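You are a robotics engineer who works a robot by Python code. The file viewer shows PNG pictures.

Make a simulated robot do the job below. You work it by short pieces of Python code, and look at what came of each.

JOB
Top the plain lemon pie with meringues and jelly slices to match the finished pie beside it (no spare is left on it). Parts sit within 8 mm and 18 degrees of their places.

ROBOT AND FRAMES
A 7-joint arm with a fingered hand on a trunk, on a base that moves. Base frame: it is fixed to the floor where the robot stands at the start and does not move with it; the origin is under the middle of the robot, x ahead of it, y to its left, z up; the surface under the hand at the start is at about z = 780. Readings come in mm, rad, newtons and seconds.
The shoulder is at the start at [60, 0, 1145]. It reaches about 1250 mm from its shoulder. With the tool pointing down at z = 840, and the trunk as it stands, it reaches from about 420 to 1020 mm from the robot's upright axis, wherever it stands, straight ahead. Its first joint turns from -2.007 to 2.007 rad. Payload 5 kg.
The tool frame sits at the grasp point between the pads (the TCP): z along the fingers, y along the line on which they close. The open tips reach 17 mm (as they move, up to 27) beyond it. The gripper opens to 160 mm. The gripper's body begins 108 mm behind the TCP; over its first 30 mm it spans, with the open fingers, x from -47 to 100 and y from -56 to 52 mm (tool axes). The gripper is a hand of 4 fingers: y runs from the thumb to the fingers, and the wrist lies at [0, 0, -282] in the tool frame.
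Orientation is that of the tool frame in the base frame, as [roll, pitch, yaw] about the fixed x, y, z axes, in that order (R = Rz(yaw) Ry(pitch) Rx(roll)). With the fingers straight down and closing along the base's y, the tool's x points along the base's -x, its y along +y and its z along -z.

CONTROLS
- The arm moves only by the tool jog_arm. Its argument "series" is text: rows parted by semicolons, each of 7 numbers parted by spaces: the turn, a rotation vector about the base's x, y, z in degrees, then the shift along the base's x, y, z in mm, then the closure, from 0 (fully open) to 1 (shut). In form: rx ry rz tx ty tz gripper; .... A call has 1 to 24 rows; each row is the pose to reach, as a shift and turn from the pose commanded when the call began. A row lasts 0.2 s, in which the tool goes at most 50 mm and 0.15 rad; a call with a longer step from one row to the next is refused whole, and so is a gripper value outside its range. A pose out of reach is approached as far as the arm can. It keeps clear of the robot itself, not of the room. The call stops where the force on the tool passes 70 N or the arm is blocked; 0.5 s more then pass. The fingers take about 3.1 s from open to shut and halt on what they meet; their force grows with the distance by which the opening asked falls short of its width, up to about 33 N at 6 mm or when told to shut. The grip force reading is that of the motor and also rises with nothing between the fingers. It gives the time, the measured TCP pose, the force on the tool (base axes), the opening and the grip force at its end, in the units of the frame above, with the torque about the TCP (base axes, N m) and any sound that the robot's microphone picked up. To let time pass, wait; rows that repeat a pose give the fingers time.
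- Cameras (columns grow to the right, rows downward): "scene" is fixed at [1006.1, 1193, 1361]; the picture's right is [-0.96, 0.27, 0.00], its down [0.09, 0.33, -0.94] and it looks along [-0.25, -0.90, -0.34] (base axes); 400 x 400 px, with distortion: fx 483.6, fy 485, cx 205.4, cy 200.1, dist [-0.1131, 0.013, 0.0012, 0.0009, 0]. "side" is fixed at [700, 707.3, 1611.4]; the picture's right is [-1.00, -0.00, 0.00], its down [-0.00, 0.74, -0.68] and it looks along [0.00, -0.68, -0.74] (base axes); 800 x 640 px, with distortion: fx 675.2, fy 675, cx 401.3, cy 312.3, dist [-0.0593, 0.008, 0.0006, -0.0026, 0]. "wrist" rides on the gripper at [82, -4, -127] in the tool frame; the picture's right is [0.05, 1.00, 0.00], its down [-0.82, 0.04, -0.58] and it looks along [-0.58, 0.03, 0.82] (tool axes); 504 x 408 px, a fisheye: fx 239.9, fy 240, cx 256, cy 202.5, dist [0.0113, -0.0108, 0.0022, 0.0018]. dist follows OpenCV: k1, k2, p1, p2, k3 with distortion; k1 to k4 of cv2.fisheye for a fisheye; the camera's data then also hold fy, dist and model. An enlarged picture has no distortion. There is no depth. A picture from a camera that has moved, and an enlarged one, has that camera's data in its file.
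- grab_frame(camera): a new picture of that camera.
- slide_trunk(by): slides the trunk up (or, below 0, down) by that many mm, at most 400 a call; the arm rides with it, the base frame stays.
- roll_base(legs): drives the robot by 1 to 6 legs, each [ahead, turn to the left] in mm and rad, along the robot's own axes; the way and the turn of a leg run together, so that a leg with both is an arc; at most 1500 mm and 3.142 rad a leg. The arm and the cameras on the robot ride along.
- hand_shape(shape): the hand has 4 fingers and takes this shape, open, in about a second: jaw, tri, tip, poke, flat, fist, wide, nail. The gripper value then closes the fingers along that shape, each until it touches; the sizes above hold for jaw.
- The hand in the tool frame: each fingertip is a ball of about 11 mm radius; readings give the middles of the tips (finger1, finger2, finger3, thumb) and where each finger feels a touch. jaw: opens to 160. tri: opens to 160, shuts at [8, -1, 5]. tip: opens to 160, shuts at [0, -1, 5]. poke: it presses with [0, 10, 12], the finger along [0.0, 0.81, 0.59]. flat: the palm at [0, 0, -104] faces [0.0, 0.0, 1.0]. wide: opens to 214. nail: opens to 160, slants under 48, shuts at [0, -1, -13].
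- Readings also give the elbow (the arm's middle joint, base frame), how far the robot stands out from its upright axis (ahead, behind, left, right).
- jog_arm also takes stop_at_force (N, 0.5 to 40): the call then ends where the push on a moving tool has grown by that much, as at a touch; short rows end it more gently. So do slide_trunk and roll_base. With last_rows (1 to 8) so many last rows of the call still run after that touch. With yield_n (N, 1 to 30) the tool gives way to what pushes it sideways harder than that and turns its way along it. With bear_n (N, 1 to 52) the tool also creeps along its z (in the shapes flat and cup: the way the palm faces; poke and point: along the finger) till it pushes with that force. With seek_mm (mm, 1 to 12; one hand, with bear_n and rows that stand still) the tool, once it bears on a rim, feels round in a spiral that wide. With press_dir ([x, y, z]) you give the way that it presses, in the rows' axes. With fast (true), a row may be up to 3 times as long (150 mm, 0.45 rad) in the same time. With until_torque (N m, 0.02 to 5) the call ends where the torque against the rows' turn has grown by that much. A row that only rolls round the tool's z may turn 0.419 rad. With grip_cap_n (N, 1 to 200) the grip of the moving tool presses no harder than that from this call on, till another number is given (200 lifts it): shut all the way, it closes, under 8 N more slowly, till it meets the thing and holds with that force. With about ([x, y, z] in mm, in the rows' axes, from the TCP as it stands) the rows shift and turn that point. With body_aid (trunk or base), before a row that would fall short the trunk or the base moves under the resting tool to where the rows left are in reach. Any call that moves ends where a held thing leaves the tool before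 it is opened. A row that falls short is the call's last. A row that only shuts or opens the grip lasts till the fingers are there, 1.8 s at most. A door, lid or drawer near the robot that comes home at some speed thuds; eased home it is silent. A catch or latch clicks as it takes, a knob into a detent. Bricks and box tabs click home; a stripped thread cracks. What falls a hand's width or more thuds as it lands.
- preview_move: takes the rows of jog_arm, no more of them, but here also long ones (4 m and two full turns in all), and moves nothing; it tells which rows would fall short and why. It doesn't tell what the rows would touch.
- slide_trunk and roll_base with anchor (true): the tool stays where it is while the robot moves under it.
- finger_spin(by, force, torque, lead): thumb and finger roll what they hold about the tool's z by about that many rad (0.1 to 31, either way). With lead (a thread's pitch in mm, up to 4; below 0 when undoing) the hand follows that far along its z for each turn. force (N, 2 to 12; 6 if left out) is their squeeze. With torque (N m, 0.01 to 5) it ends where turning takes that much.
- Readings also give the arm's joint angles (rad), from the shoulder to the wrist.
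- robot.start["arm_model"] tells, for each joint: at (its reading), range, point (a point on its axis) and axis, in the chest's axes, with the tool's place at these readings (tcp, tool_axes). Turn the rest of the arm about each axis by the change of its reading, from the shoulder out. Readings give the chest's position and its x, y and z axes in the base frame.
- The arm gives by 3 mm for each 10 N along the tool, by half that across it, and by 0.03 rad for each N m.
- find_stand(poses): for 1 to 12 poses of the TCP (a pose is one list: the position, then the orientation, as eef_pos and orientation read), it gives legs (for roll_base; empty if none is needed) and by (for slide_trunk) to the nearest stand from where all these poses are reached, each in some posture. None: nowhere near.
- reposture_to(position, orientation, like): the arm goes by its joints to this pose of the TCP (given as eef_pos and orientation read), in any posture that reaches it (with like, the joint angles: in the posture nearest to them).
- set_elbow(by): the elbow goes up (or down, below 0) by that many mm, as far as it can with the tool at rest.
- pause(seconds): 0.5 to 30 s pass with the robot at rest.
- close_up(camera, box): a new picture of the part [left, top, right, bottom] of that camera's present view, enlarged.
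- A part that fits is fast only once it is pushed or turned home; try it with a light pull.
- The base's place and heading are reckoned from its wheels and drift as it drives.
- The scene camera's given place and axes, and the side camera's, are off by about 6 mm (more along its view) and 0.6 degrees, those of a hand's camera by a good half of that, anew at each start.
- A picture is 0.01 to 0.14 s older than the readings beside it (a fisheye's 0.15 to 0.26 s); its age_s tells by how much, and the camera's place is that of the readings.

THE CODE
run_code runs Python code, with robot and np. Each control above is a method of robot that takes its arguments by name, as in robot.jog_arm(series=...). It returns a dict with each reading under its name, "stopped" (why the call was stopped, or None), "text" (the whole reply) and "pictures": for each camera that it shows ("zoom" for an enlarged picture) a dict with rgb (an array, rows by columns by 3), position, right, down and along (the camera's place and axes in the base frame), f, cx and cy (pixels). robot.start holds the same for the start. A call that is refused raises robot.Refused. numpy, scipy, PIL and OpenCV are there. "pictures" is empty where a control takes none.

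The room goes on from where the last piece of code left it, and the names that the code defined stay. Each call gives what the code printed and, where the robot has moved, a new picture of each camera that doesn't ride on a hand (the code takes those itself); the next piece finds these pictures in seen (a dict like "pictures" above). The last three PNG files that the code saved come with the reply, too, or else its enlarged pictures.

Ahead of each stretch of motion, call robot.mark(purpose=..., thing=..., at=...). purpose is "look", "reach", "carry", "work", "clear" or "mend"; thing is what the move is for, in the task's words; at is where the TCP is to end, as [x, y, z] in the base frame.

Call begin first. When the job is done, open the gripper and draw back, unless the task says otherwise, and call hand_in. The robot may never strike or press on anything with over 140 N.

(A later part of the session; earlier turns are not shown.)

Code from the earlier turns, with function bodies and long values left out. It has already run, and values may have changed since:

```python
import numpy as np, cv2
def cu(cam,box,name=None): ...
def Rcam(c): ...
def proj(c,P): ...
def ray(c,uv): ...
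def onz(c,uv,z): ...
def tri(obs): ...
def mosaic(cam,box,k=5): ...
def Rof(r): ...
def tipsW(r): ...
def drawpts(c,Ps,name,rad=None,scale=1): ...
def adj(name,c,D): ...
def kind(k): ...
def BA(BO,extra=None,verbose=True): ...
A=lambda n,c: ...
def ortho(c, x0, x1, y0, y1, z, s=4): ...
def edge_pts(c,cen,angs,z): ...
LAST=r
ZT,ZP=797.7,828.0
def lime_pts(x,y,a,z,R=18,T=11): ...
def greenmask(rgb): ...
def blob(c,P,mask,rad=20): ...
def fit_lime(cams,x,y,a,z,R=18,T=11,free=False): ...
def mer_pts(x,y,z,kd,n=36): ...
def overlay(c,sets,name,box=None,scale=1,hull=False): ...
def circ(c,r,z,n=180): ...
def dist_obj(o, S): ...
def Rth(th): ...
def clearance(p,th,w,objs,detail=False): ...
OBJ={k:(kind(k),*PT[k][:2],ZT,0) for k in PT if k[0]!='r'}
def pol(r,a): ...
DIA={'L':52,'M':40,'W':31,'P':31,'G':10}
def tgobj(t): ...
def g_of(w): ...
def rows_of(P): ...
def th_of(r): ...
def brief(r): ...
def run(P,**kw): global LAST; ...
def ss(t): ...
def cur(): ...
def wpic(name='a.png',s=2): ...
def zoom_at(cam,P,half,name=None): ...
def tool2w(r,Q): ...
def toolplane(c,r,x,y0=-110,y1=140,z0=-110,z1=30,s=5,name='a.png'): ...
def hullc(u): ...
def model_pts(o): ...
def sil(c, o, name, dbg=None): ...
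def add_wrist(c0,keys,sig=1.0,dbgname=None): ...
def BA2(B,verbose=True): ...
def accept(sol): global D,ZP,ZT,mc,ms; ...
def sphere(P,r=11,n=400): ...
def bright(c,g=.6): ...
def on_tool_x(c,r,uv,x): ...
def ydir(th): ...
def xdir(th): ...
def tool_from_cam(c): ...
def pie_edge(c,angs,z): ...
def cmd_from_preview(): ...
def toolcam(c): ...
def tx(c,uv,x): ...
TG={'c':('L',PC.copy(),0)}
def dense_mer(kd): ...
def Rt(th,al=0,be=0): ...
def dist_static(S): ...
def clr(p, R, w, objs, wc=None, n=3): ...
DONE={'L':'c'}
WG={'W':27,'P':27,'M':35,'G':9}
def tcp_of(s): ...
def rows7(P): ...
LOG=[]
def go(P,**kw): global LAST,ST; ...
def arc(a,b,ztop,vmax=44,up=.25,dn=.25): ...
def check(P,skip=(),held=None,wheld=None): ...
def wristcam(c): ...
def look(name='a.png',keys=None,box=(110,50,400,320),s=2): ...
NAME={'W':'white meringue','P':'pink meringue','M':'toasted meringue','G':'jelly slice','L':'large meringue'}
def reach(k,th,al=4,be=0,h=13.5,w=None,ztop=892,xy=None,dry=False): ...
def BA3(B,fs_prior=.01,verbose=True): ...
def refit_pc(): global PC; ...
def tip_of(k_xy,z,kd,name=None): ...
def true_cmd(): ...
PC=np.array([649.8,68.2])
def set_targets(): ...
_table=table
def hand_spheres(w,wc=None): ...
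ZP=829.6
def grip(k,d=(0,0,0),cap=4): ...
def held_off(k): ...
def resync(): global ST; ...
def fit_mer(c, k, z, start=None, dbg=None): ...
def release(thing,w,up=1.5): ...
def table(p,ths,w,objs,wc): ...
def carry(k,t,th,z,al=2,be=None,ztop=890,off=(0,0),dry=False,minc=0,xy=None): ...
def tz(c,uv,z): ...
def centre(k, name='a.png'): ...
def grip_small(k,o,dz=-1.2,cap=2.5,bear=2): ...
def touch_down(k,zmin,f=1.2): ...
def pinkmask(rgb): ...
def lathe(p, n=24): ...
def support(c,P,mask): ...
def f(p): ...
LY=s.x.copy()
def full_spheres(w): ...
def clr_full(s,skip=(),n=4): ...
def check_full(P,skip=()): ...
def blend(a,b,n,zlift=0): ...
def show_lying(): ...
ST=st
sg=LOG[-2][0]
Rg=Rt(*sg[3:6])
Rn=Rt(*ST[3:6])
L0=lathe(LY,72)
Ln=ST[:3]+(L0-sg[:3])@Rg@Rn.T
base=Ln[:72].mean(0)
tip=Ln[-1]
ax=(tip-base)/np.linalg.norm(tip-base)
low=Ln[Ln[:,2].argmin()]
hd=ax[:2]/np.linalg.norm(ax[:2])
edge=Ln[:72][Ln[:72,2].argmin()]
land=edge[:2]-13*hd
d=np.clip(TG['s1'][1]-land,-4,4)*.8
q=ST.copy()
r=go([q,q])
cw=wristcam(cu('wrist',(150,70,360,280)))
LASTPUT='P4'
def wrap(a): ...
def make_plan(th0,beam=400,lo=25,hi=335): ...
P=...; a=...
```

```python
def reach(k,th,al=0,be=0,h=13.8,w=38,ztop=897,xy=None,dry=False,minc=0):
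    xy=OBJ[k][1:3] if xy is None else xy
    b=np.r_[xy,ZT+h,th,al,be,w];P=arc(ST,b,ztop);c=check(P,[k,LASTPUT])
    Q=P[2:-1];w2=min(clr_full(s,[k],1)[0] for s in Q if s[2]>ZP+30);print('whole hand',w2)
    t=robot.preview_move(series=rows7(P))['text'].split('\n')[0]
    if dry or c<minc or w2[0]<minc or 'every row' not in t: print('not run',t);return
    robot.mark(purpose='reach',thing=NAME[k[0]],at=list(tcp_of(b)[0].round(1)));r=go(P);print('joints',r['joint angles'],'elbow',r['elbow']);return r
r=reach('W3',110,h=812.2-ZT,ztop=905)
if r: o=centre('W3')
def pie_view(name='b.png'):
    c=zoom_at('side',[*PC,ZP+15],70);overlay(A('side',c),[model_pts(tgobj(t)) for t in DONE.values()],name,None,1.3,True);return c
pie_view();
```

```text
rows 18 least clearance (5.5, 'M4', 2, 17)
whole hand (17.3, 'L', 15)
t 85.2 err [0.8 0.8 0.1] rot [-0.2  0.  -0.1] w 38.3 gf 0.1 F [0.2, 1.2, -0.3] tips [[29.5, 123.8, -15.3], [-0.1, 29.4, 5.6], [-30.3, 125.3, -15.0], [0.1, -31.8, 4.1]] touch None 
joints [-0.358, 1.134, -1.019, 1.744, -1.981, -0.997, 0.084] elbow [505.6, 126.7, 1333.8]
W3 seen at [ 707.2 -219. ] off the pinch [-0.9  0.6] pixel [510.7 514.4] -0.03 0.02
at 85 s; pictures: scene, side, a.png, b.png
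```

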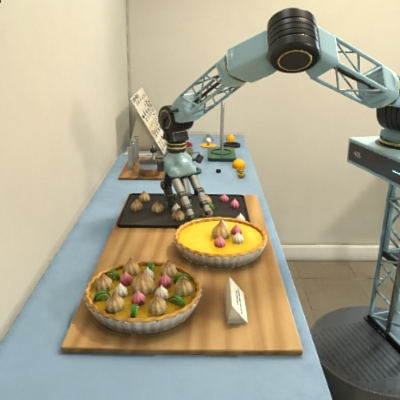

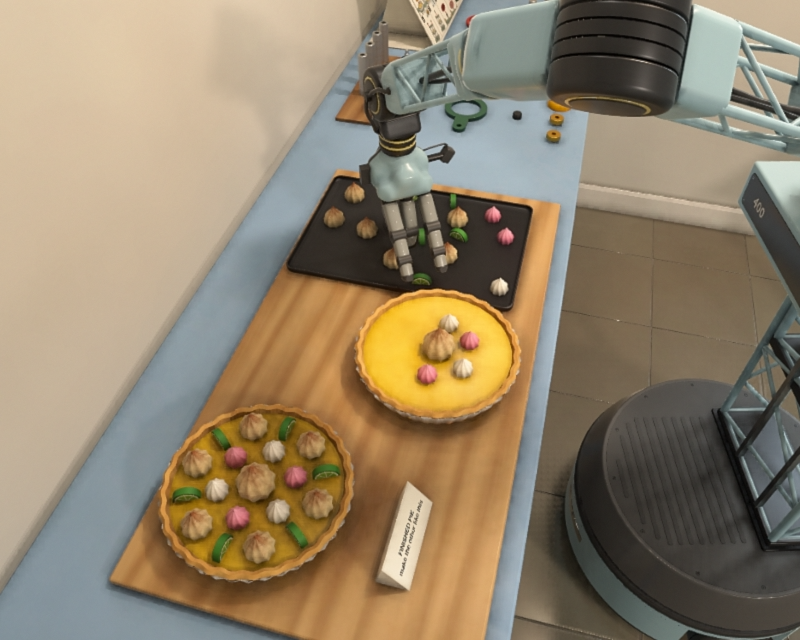

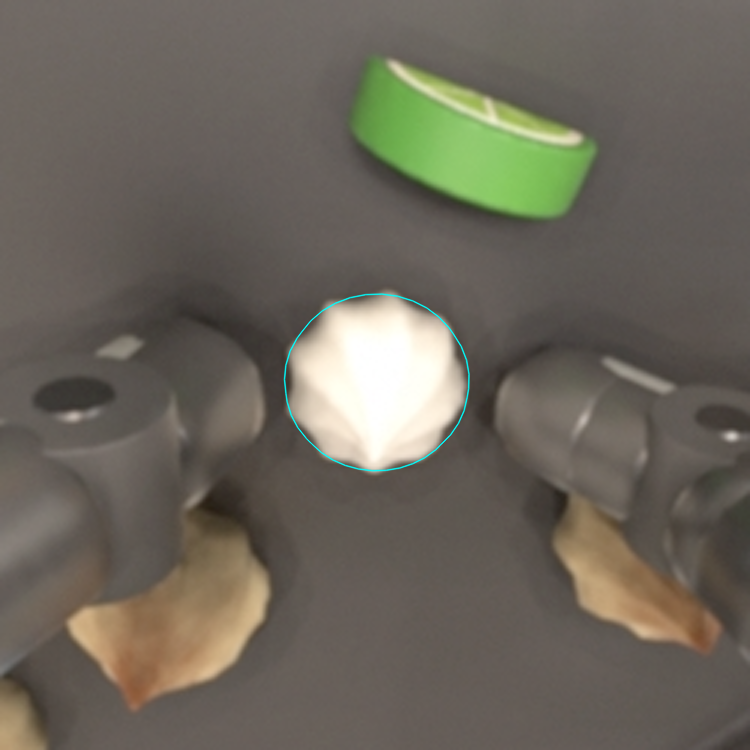

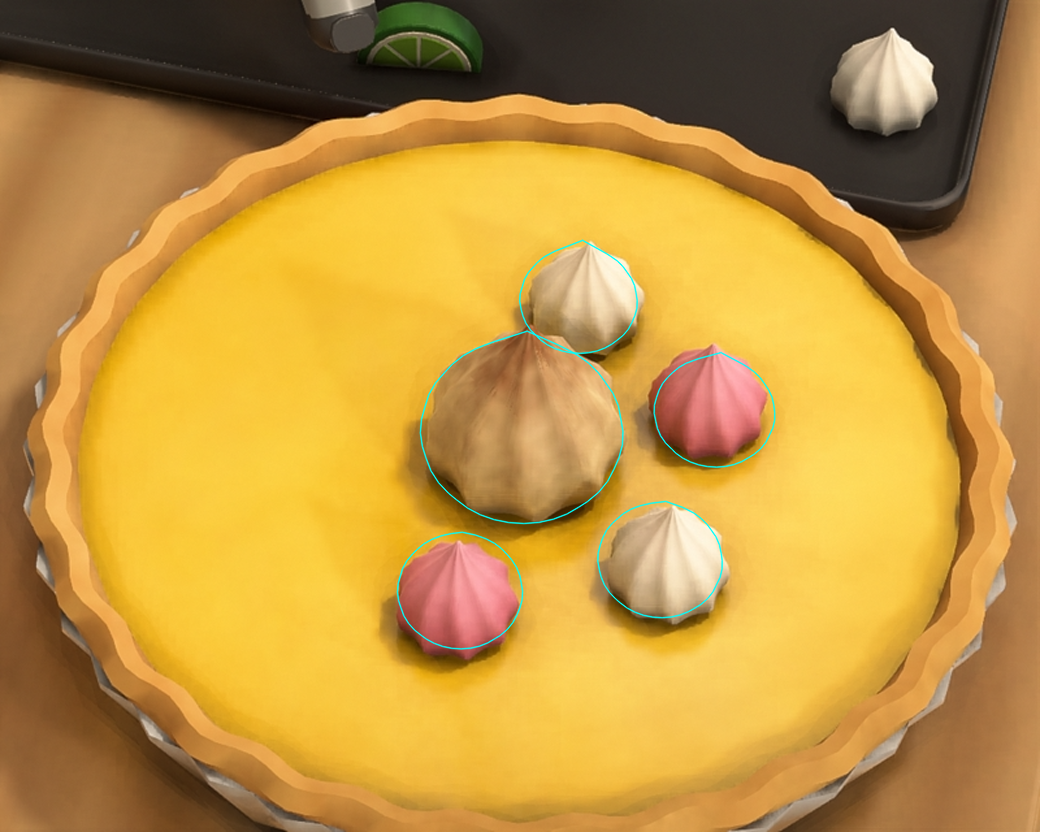

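```python
def grip_small(k,o,cap=4):
    a=ST.copy();a[:2]+=o[0]*xdir(ST[3])+o[1]*ydir(ST[3])
    P=[np.r_[a[:2],a[2]-d,a[3:]] for d in(.3,1.2,2.1,3,3.9)]
    r=go(P,stop_at_force=1.0)
    if r['stopped']: ST[:2]=a[:2];ST[:3]+=true_cmd()
    q=ST.copy();q[6]=16;q[2]+=max(0,r['ft_force'][2]-.5)*.3
    r=go([q,q,q],grip_cap_n=cap);print(ST[:3].round(1))
    t=r.get('touch');ok=t is not None and t[1] is not None and t[3] is not None and 21<r['width']<29 and r['grasp_force']>cap*.6
    print('held' if ok else 'NOT HELD');return ok
ok=grip_small('W3',(-.8,.3));o=centre('W3')
```

```text
STOPPED at [ 709.23941768 -219.54335012  812.50471439]
t 86.4 err [ 0.  0. -0.] rot [-0.2  0.  -0.1] w 38.4 gf 0.1 F [0.8, 1.0, 1.6] tips [[29.5, 123.8, -15.3], [-0.1, 29.4, 5.6], [-30.3, 125.3, -15.0], [0.1, -31.8, 4.1]] touch [None, [0.4, 28.3, 17.8], None, [0.9, -35.6, 19.4]] stopped in row 4: the force on the tool changed by as much as was asked; the commanded pose now lies on the row's line, as far along as the tool got
   > stopped in row 4: the force on the tool changed by as much as was asked; the commanded pose now lies on the row's line, as far along as the tool got
t 87.5 err [ 0.5 -0.6  0.4] rot [-0.3 -0.  -0.1] w 26.1 gf 4.0 F [0.29, -0.09, 1.54] tips [[30.3, 113.6, -6.3], [0.8, 22.1, 6.6], [-30.5, 114.4, -5.9], [0.0, -24.5, 4.2]] touch [None, [0.4, 14.1, 8.1], None, [0.0, -18.9, 11.0]] 
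[ 708.6 -219.   812. ]
held
W3 seen at [ 707.6 -219. ] off the pinch [-1.   0.3] pixel [512.7 516.3] -0.03 0.025
at 88 s; pictures: scene, side, a.png
```

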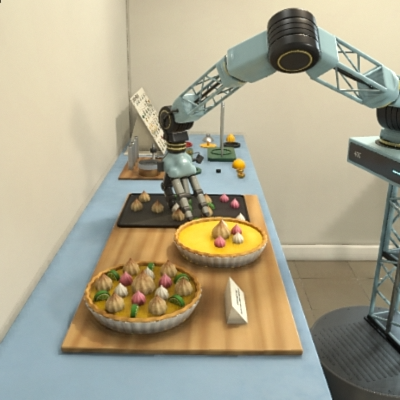

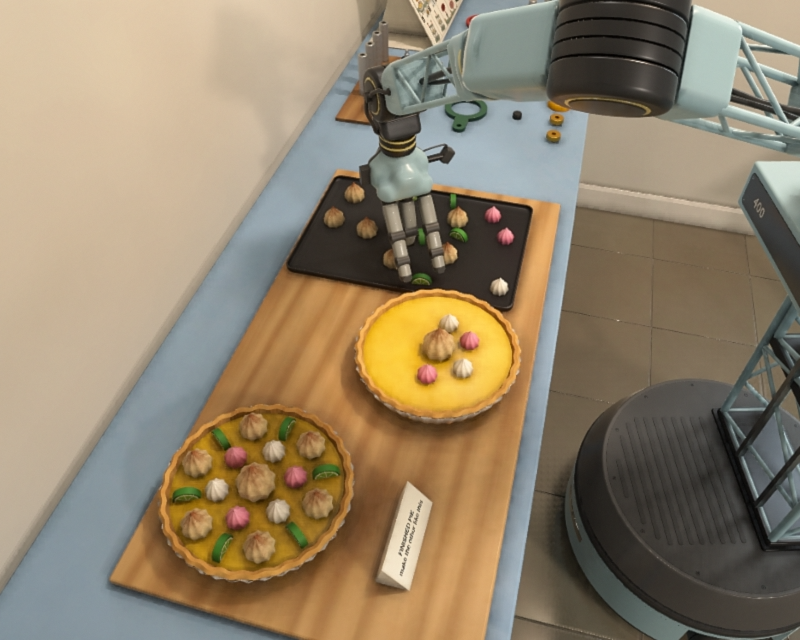

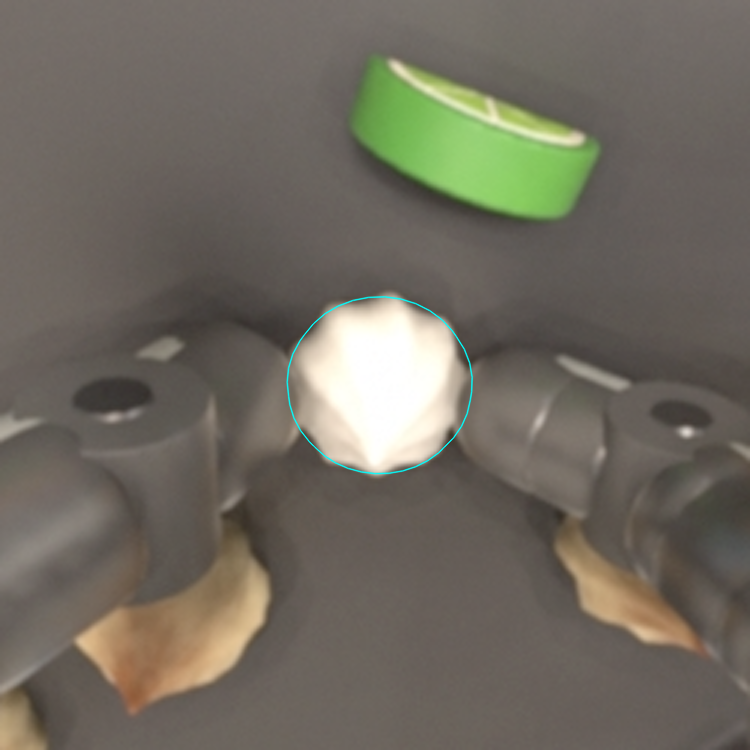

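```python
def lift_test(k,t):
    a=ST.copy();robot.mark(purpose='carry',thing=NAME[k[0]],at=[*TG[t][1].round(1),850])
    r=go([a+[0,0,d,0,0,0,0] for d in(.5,.7,.9,1.6,3,5)])
    if r['stopped']: resync();return None
    c=A('wrist',wristcam(cu('wrist',(110,50,400,320))));xy,_,_=fit_mer(c,k,ZT+5,start=ST[:2])
    cen=hullc(proj(c,mer_pts(*xy,ZT+5,OBJ[k][0])))[0]*2+.5;print('pixel after lift',cen.round(1));return cen
def carry(k,t,th,z,al=2,be=None,ztop=890,off=(0,0),dry=False,minc=0,xy=None,slow=True):
    b=ST.copy();b[:2]=(TG[t][1] if xy is None else xy)-off[0]*xdir(th)-off[1]*ydir(th);b[2]=z;b[3]=th;b[4]=al
    if be is not None:b[5]=be
    P=arc(ST,b,ztop);c=check(P,[k],k,LAST['width']+3)
    rr=DIA[k[0]]/2 if k[0]!='G' else 18;hc=99
    Q=np.r_[[ST],P];Q=np.concatenate([Q[:-1]+(Q[1:]-Q[:-1])*u for u in(.25,.5,.75,1)])
    for j,o in OBJ.items():
        if j==k: continue
        m=(np.linalg.norm(Q[:,:2]-ST[:2],axis=1)>6)&(np.linalg.norm(Q[:,:2]-b[:2],axis=1)>6)
        ang=np.linspace(0,2*np.pi,8,endpoint=False);S=np.concatenate([Q[m,:3]+[rr*f*np.cos(a),rr*f*np.sin(a),-15] for a in ang for f in(0,.5,.95)]);hc=min(hc,dist_obj(o,S).min())
    print('held part clears by',round(hc,1))
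    tx_=robot.preview_move(series=rows7(P))['text'].split('\n')[0]
    if dry or c<minc or hc<8 or 'every row' not in tx_: print('not run',tx_);return
    robot.mark(purpose='carry',thing=NAME[k[0]],at=list(tcp_of(b)[0].round(1)));r=go(P)
    if not r['stopped']: OBJ[k]=tgobj(t);DONE[k]=t
    else: ST[3]=th_of(r);resync()
    return r
cen=lift_test('W3','s0')
if cen is not None and cen[1]>511:
    r=carry('W3','s0',95,847.5,al=1,off=(0,.5),ztop=893)
    if r and not r['stopped']:
        if r['ft_force'][2]<1.2: touch_down('W3',843.0,1.0)
look('b.png');
```

```text
t 89.0 err [-0.8 -0.2 -1.4] rot [-0.2  0.  -0.1] w 25.4 gf 4.2 F [0.5, 0.7, -0.1] tips [[30.3, 105.4, -1.3], [0.8, 22.1, 6.6], [-30.2, 106.6, -0.4], [0.0, -24.5, 4.2]] touch [None, [-0.2, 13.8, 7.8], None, [-0.3, -14.9, 8.3]] 
pixel after lift [513.6 515.4]
rows 16 least clearance (6.8, 'static', 12, 15)
held part clears by 27.1
t 92.5 err [-0.7 -0.1  0.5] rot [ 0.  -0.1  0. ] w 25.3 gf 3.8 F [0.4, 0.6, -0.2] tips [[30.3, 105.4, -1.3], [0.8, 22.1, 6.6], [-30.2, 106.6, -0.4], [0.0, -24.5, 4.2]] touch [None, [0.1, 13.4, 8.7], None, [-0.4, -15.0, 9.2]] 
STOPPED at [698.81090686  75.49676753 843.17793802]
t 93.8 err [-0. -0.  0.] rot [ 0.  -0.1  0. ] w 25.3 gf 3.8 F [-0.2, -0.3, 0.9] tips [[30.3, 105.4, -1.3], [0.8, 22.1, 6.6], [-30.2, 106.6, -0.4], [0.0, -24.5, 4.2]] touch [None, [-0.1, 14.1, 8.6], None, [0.0, -18.1, 11.5]] stopped in row 3: the force on the tool changed by as much as was asked; the commanded pose now lies on the row's line, as far along as the tool got
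   > stopped in row 3: the force on the tool changed by as much as was asked; the commanded pose now lies on the row's line, as far along as the tool got
down at [699.4  76.3 844.4]
at 94 s; pictures: scene, side, b.png
```

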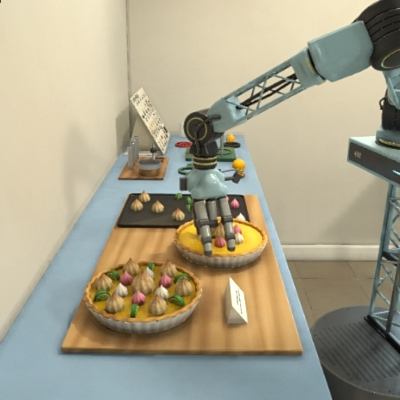

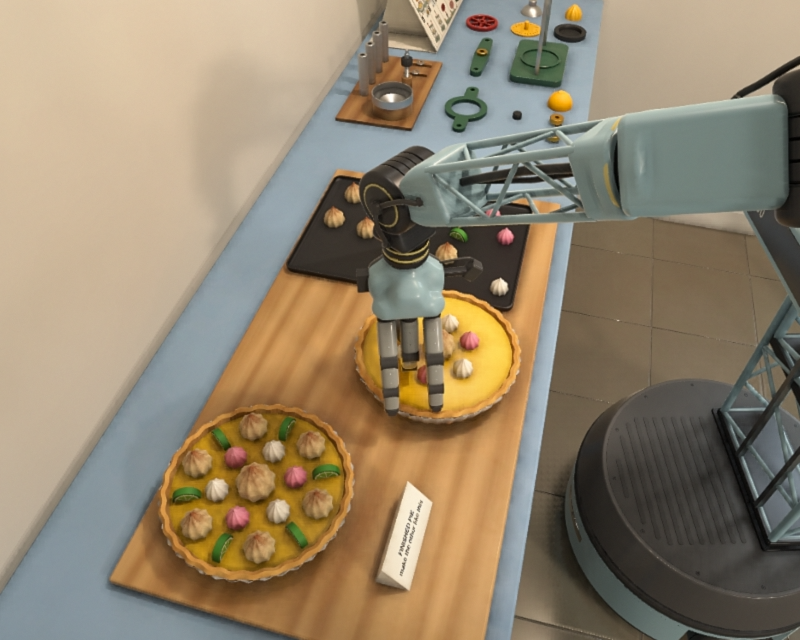

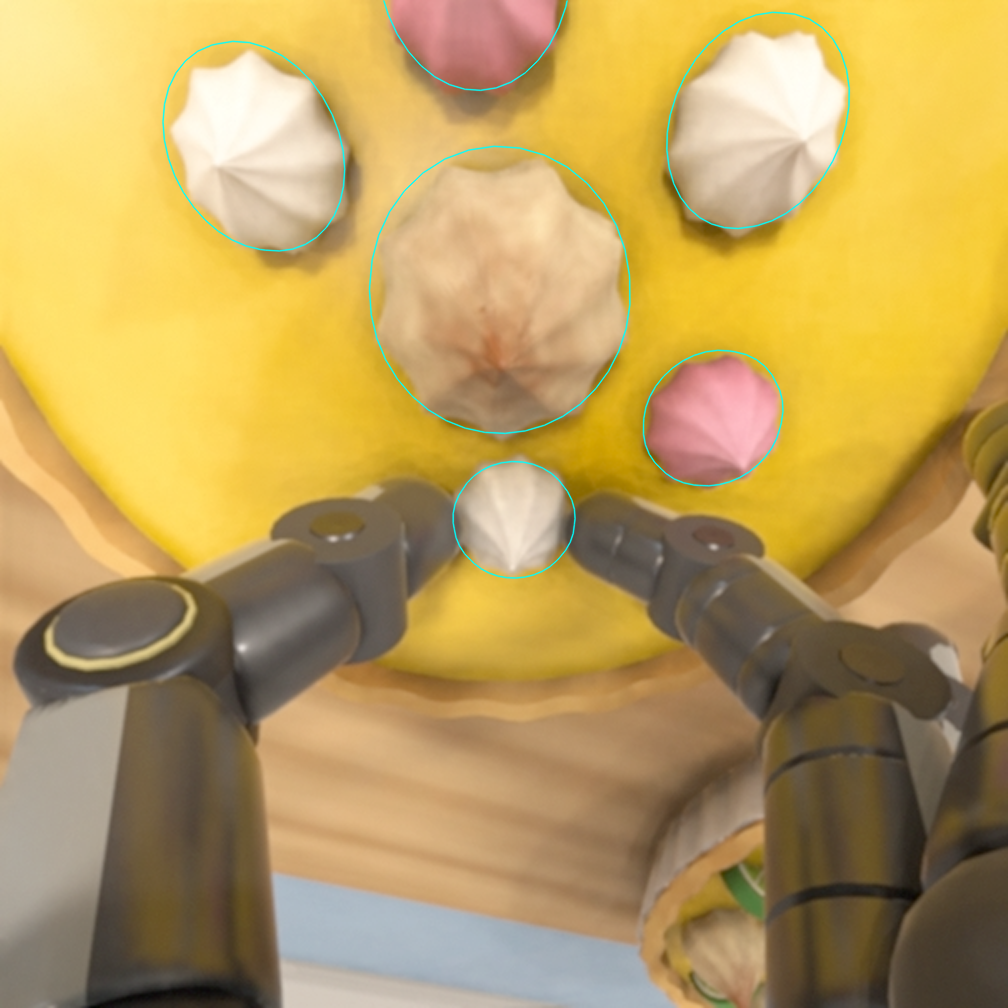

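```python
release('white meringue',34,up=1.0);LASTPUT='W3'
r=reach('P1',45,h=812.6-ZT,ztop=897)
if r: o=centre('P1')
pie_view();
```

```text
t 95.7 err [-2.   1.   0.2] rot [ 0.  -0.1  0.1] w 34.2 gf 0.1 F [0.3, 0.0, -0.2] tips [[30.4, 117.6, -7.8], [0.1, 26.9, 6.9], [-30.2, 119.2, -8.9], [0.2, -30.4, 4.1]] touch None 
rows 19 least clearance (5.9, 'M5', 18, 18)
whole hand (20.3, 'L', 12)
t 99.8 err [ 0.9  2.2 -1. ] rot [0.1 0.1 0. ] w 36.5 gf 0.0 F [0.0, -0.6, 0.4] tips [[30.0, 124.5, -14.6], [0.7, 28.7, 7.1], [-30.2, 119.2, -8.9], [0.5, -30.4, 4.0]] touch None 
joints [-0.346, 1.131, -1.145, 2.114, -1.777, -1.004, 0.745] elbow [504.3, 118.0, 1339.6]
P1 seen at [ 530.3 -275.5] off the pinch [-0.3  0.8] pixel [509.8 514.5] -0.04 0.021
at 100 s; pictures: scene, side, a.png, b.png
```

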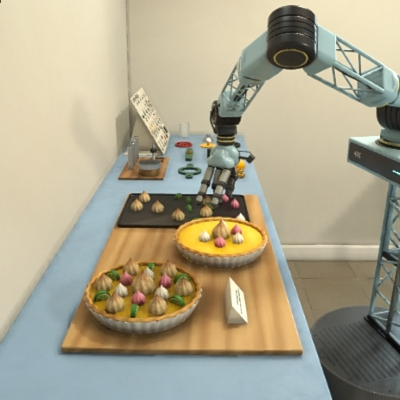

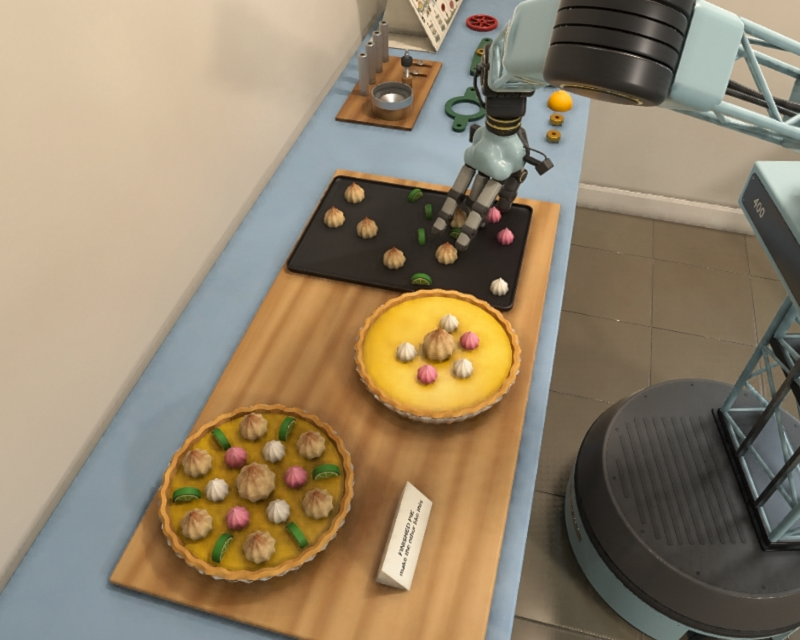

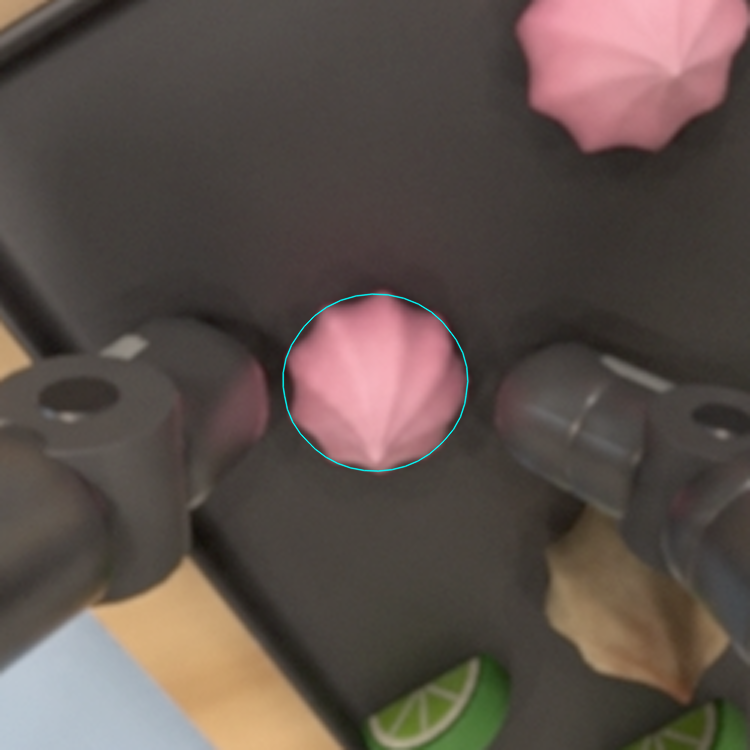

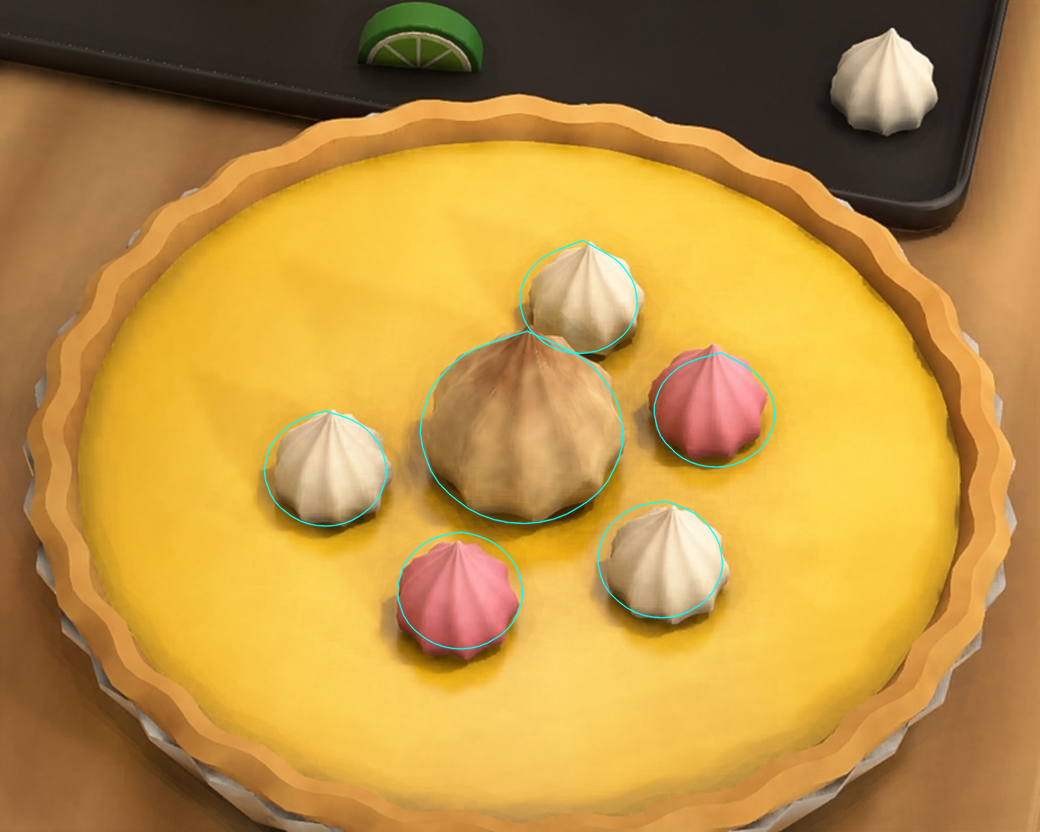

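```python
OBJ['W3']=(2,*(TG['s0'][1]+[-1.1,0]),ZP,0)
ok=grip_small('P1',(-.8,0));o=centre('P1')
if ok and abs(o[0]+.5)<1.5:
    cen=lift_test('P1','s5')
    if cen is not None and cen[1]>510.5:
        r=carry('P1','s5',41,847,al=1,off=(.7,.5),ztop=893)
        if r and not r['stopped']:
            if r['ft_force'][2]<1.2: touch_down('P1',843.0,1.0)
look('b.png');
```

```text
STOPPED at [ 531.67263814 -274.9067743   811.49925387]
t 100.5 err [ 0. -0.  0.] rot [0.1 0.1 0. ] w 36.5 gf 0.1 F [-0.4, 0.3, 0.4] tips [[30.0, 124.5, -14.6], [0.7, 28.7, 7.1], [-30.2, 119.2, -8.9], [0.5, -30.4, 4.0]] touch None stopped in row 1: the force on the tool changed by as much as was asked; the commanded pose now lies on the row's line, as far along as the tool got
   > stopped in row 1: the force on the tool changed by as much as was asked; the commanded pose now lies on the row's line, as far along as the tool got
t 102.2 err [ 1.   2.2 -1. ] rot [0.1 0.1 0. ] w 24.4 gf 3.4 F [-0.12, -0.08, 0.64] tips [[29.5, 106.0, -1.7], [-0.2, 22.1, 6.1], [-29.6, 112.6, -5.1], [0.0, -25.2, 4.9]] touch [None, [0.1, 13.8, 8.2], None, [-1.6, -15.6, 9.6]] 
[ 530.7 -277.1  812.7]
held
P1 seen at [ 531.4 -275.8] off the pinch [-1.4  1.4] pixel [512.3 518.2] -0.03 0.03
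t 103.7 err [-1.2 -0.5 -1.1] rot [0.2 0.  0. ] w 23.5 gf 4.0 F [0.7, -0.7, 0.2] tips [[30.8, 105.3, -1.2], [0.3, 20.9, 6.1], [-29.7, 108.9, -2.9], [0.3, -24.1, 4.4]] touch [None, [-0.1, 11.2, 8.0], None, [-1.7, -13.2, 8.6]] 
pixel after lift [508.7 518.3]
rows 17 least clearance (6.7, 'static', 12, 16)
held part clears by 31.1
t 107.3 err [2.1 0.9 1.6] rot [-0.3  0.  -0.4] w 23.6 gf 4.0 F [0.1, 1.0, 4.5] tips [[30.8, 105.3, -1.2], [0.3, 20.9, 6.1], [-29.7, 108.9, -2.9], [-0.3, -22.9, 4.2]] touch [None, [-0.4, 13.5, 7.5], None, [-1.4, -14.1, 8.1]]
at 107 s; pictures: scene, side, a.png, b.png
```

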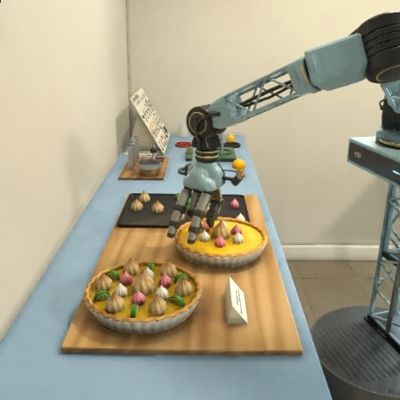

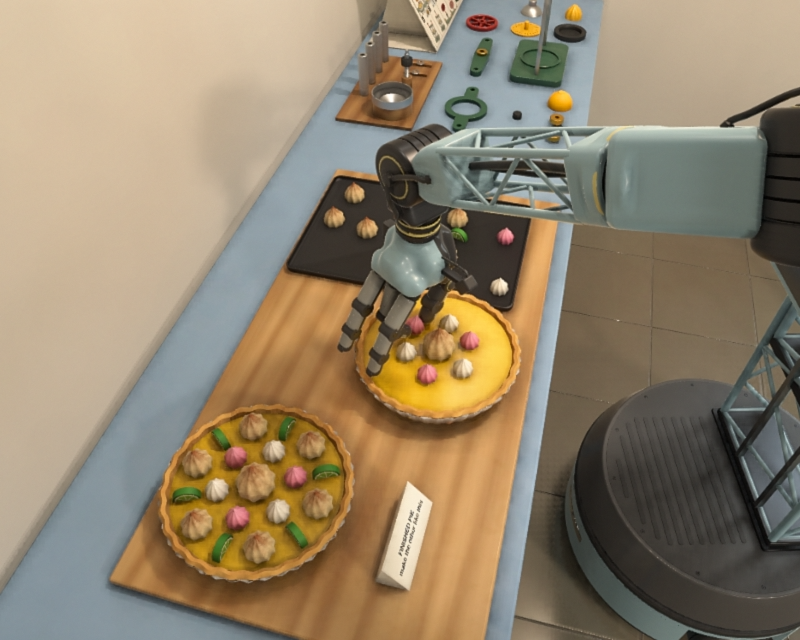

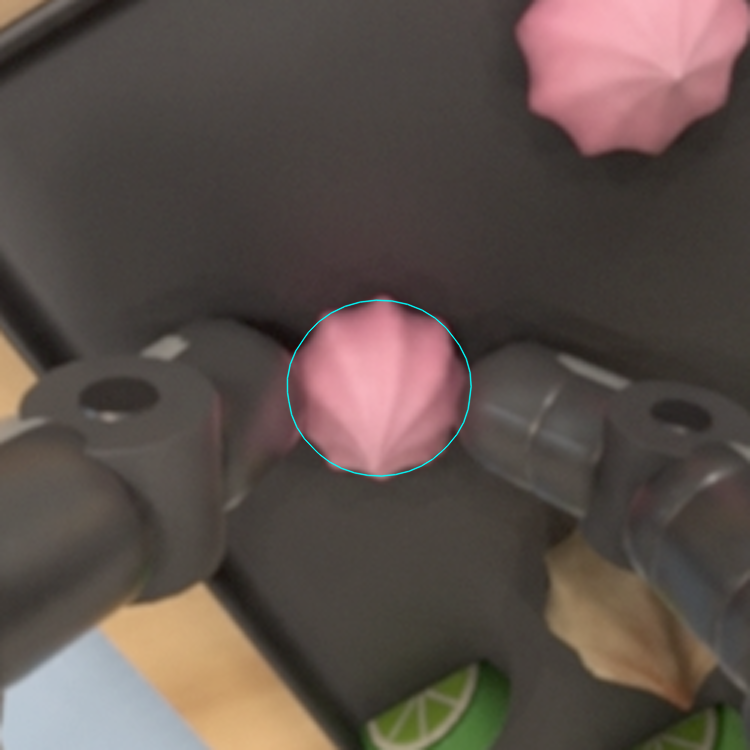

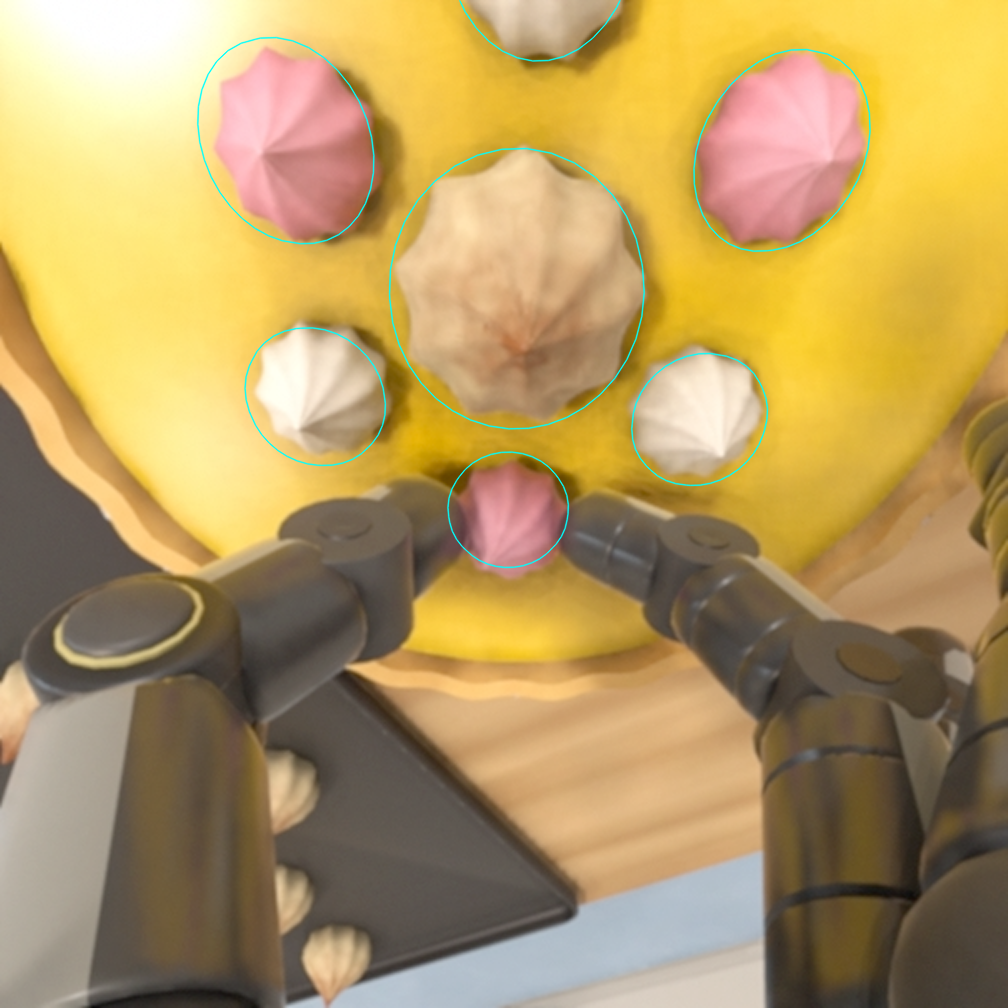

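```python
cs=pie_view('a.png')
cc=zoom_at('scene',[*PC,ZP+15],36);overlay(A('scene',cc),[model_pts(tgobj(t)) for t in DONE.values()],'b.png',None,3,True)
```

```text
at 107 s; pictures: a.png, b.png
```

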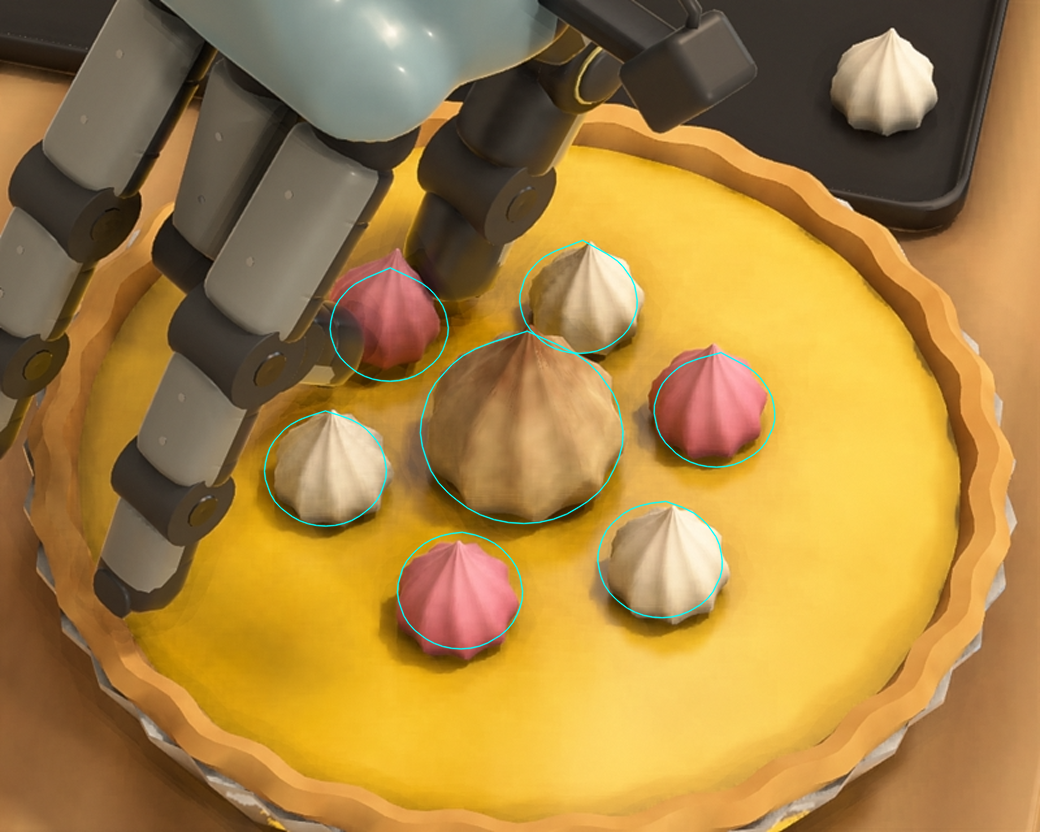

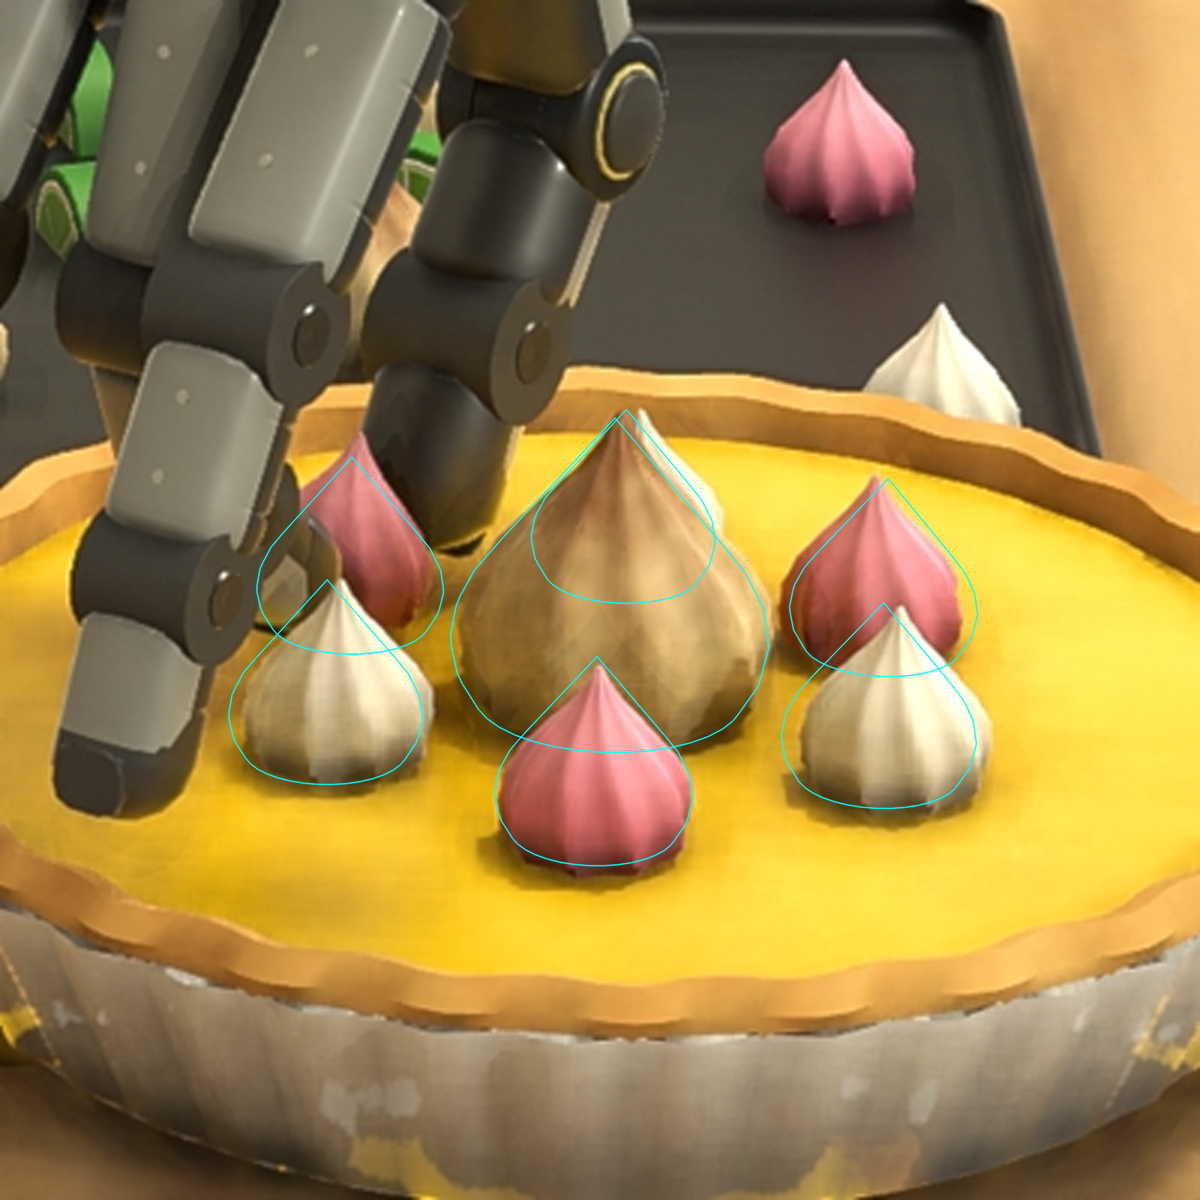

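```python
a=ST.copy();a[:2]+=[-.8,3.2]
P=[np.r_[a[:2],z,a[3:]] for z in(847.3,846.3,845.2,844.2,843.2)]
r=go(P,stop_at_force=1.5)
if r['stopped']: ST[:2]=a[:2];ST[:3]+=true_cmd()
print(ST.round(1))
cs=pie_view('a.png')
```

```text
STOPPED at [682.98077393  31.18367146 846.7828522 ]
t 108.6 err [ 0.  0. -0.] rot [-0.3  0.  -0.4] w 24.1 gf 3.8 F [0.6, -0.9, 2.3] tips [[30.8, 105.3, -1.2], [0.3, 20.9, 6.1], [-29.7, 108.9, -2.9], [-0.3, -22.9, 4.2]] touch [None, [0.0, 12.7, 7.4], None, [-0.8, -14.0, 8.8]] stopped in row 4: the force on the tool changed by as much as was asked; the commanded pose now lies on the row's line, as far along as the tool got
   > stopped in row 4: the force on the tool changed by as much as was asked; the commanded pose now lies on the row's line, as far along as the tool got
[682.   32.2 847.2  41.    1.    0.   16. ]
at 109 s; pictures: scene, side, a.png
```

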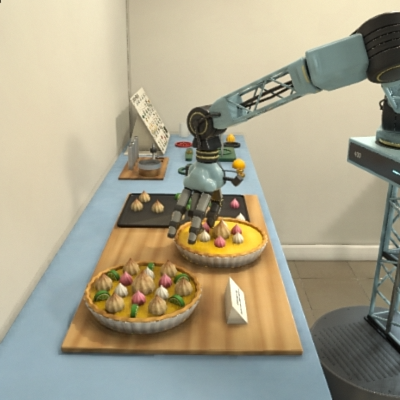

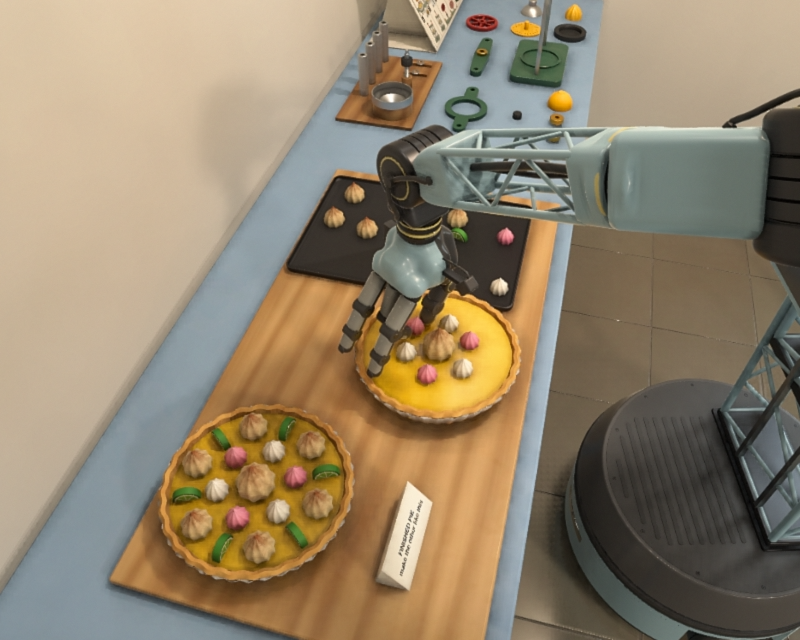

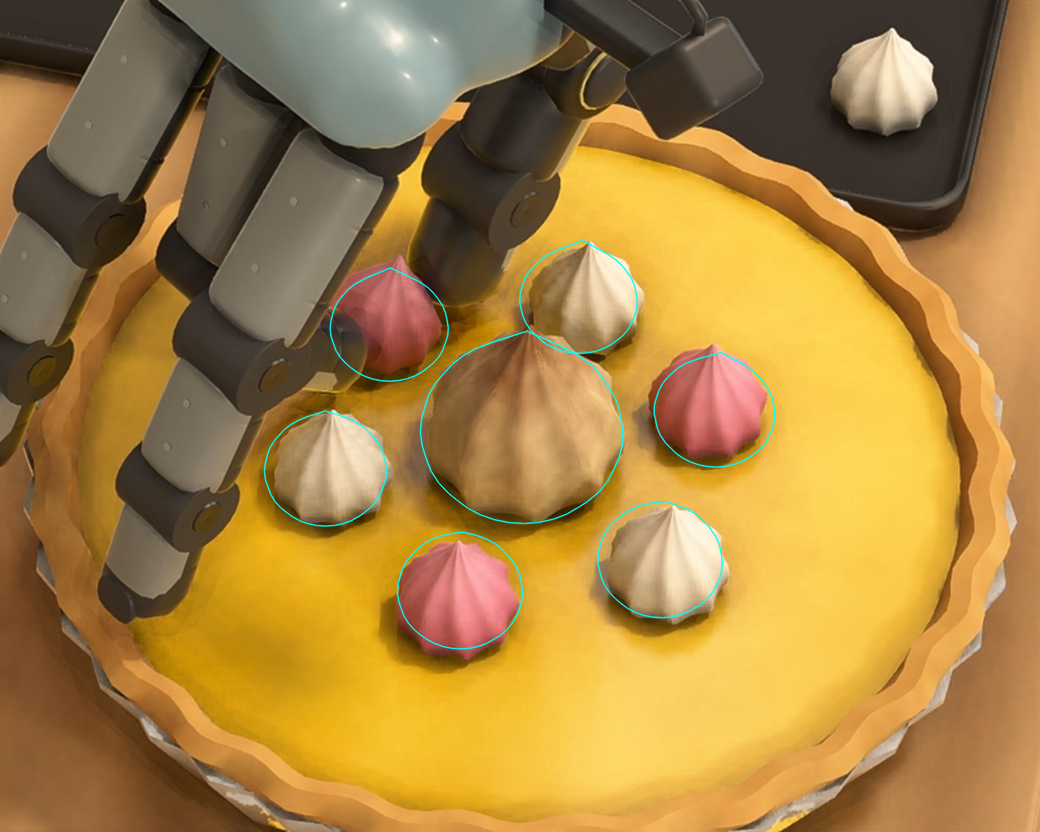

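```python
release('pink meringue',34,up=0);LASTPUT='P1'
def table(p,ths,w,objs,wc):
    pie=p[2]>825
    return _table(np.array(p)+[0,0,2.2 if pie else 1.7],ths,w-1,objs,wc,2.5 if pie else 1.5)
plan=make_plan(41,800)
k,t,t1,t2=plan[0][:4]
r=reach(k,t1,al=1.5,h=813.8-ZT,w=48,ztop=897)
if r: o=centre(k)
pie_view();
```

```text
t 110.1 err [0.6 0.1 0. ] rot [-0.2 -0.1 -0.4] w 34.3 gf 0.1 F [0.1, -0.12, 0.61] tips [[29.6, 122.9, -12.6], [-0.7, 27.6, 5.5], [-30.2, 120.1, -9.5], [-0.2, -29.3, 4.0]] touch None 
157.40175347518917
('M6', 'm2', 40.0, 60.0, 7.6, 6.5)
('M3', 'm5', 60.0, 60.0, 13.6, 8.1)
('M2', 'm0', 60.0, 120.0, 10.6, 8.1)
('M1', 'm3', 120.0, 125.0, 12.6, 7.5)
('M5', 'm1', 165.0, 180.0, 8.3, 8.1)
('M4', 'm4', 180.0, 185.0, 19.4, 7.5)
('G2', 'g1', 180.9, 160.3, 7.6, 20.0)
('G3', 'g4', 176.5, 160.3, 4.7, 20.0)
('G4', 'g5', 182.3, 220.3, 13.2, 20.0)
('G5', 'g2', 231.7, 220.3, 7.6, 20.0)
('G6', 'g0', 255.6, 280.3, -0.1, 20.0)
('G1', 'g3', 315.2, 280.3, 1.0, 20.0)
rows 17 least clearance (4.3, 'W3', 0, 0)
whole hand (26.5, 'P1', 6)
t 113.9 err [-1.2  2.4 -0.1] rot [-0.2  0.2 -0.2] w 47.5 gf 0.0 F [-0.8, -0.2, 0.9] tips [[30.3, 123.5, -15.8], [-0.1, 34.9, 6.0], [-29.4, 125.1, -15.1], [-0.1, -36.2, 3.8]] touch None 
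joints [-0.356, 1.159, -1.136, 1.983, -1.801, -1.045, 0.97] elbow [510.1, 125.3, 1327.0]
M6 seen at [ 597.1 -266. ] off the pinch [-0.7  0.1] pixel [506.  518.7] -0.02 0.018
at 114 s; pictures: scene, side, a.png, b.png
```

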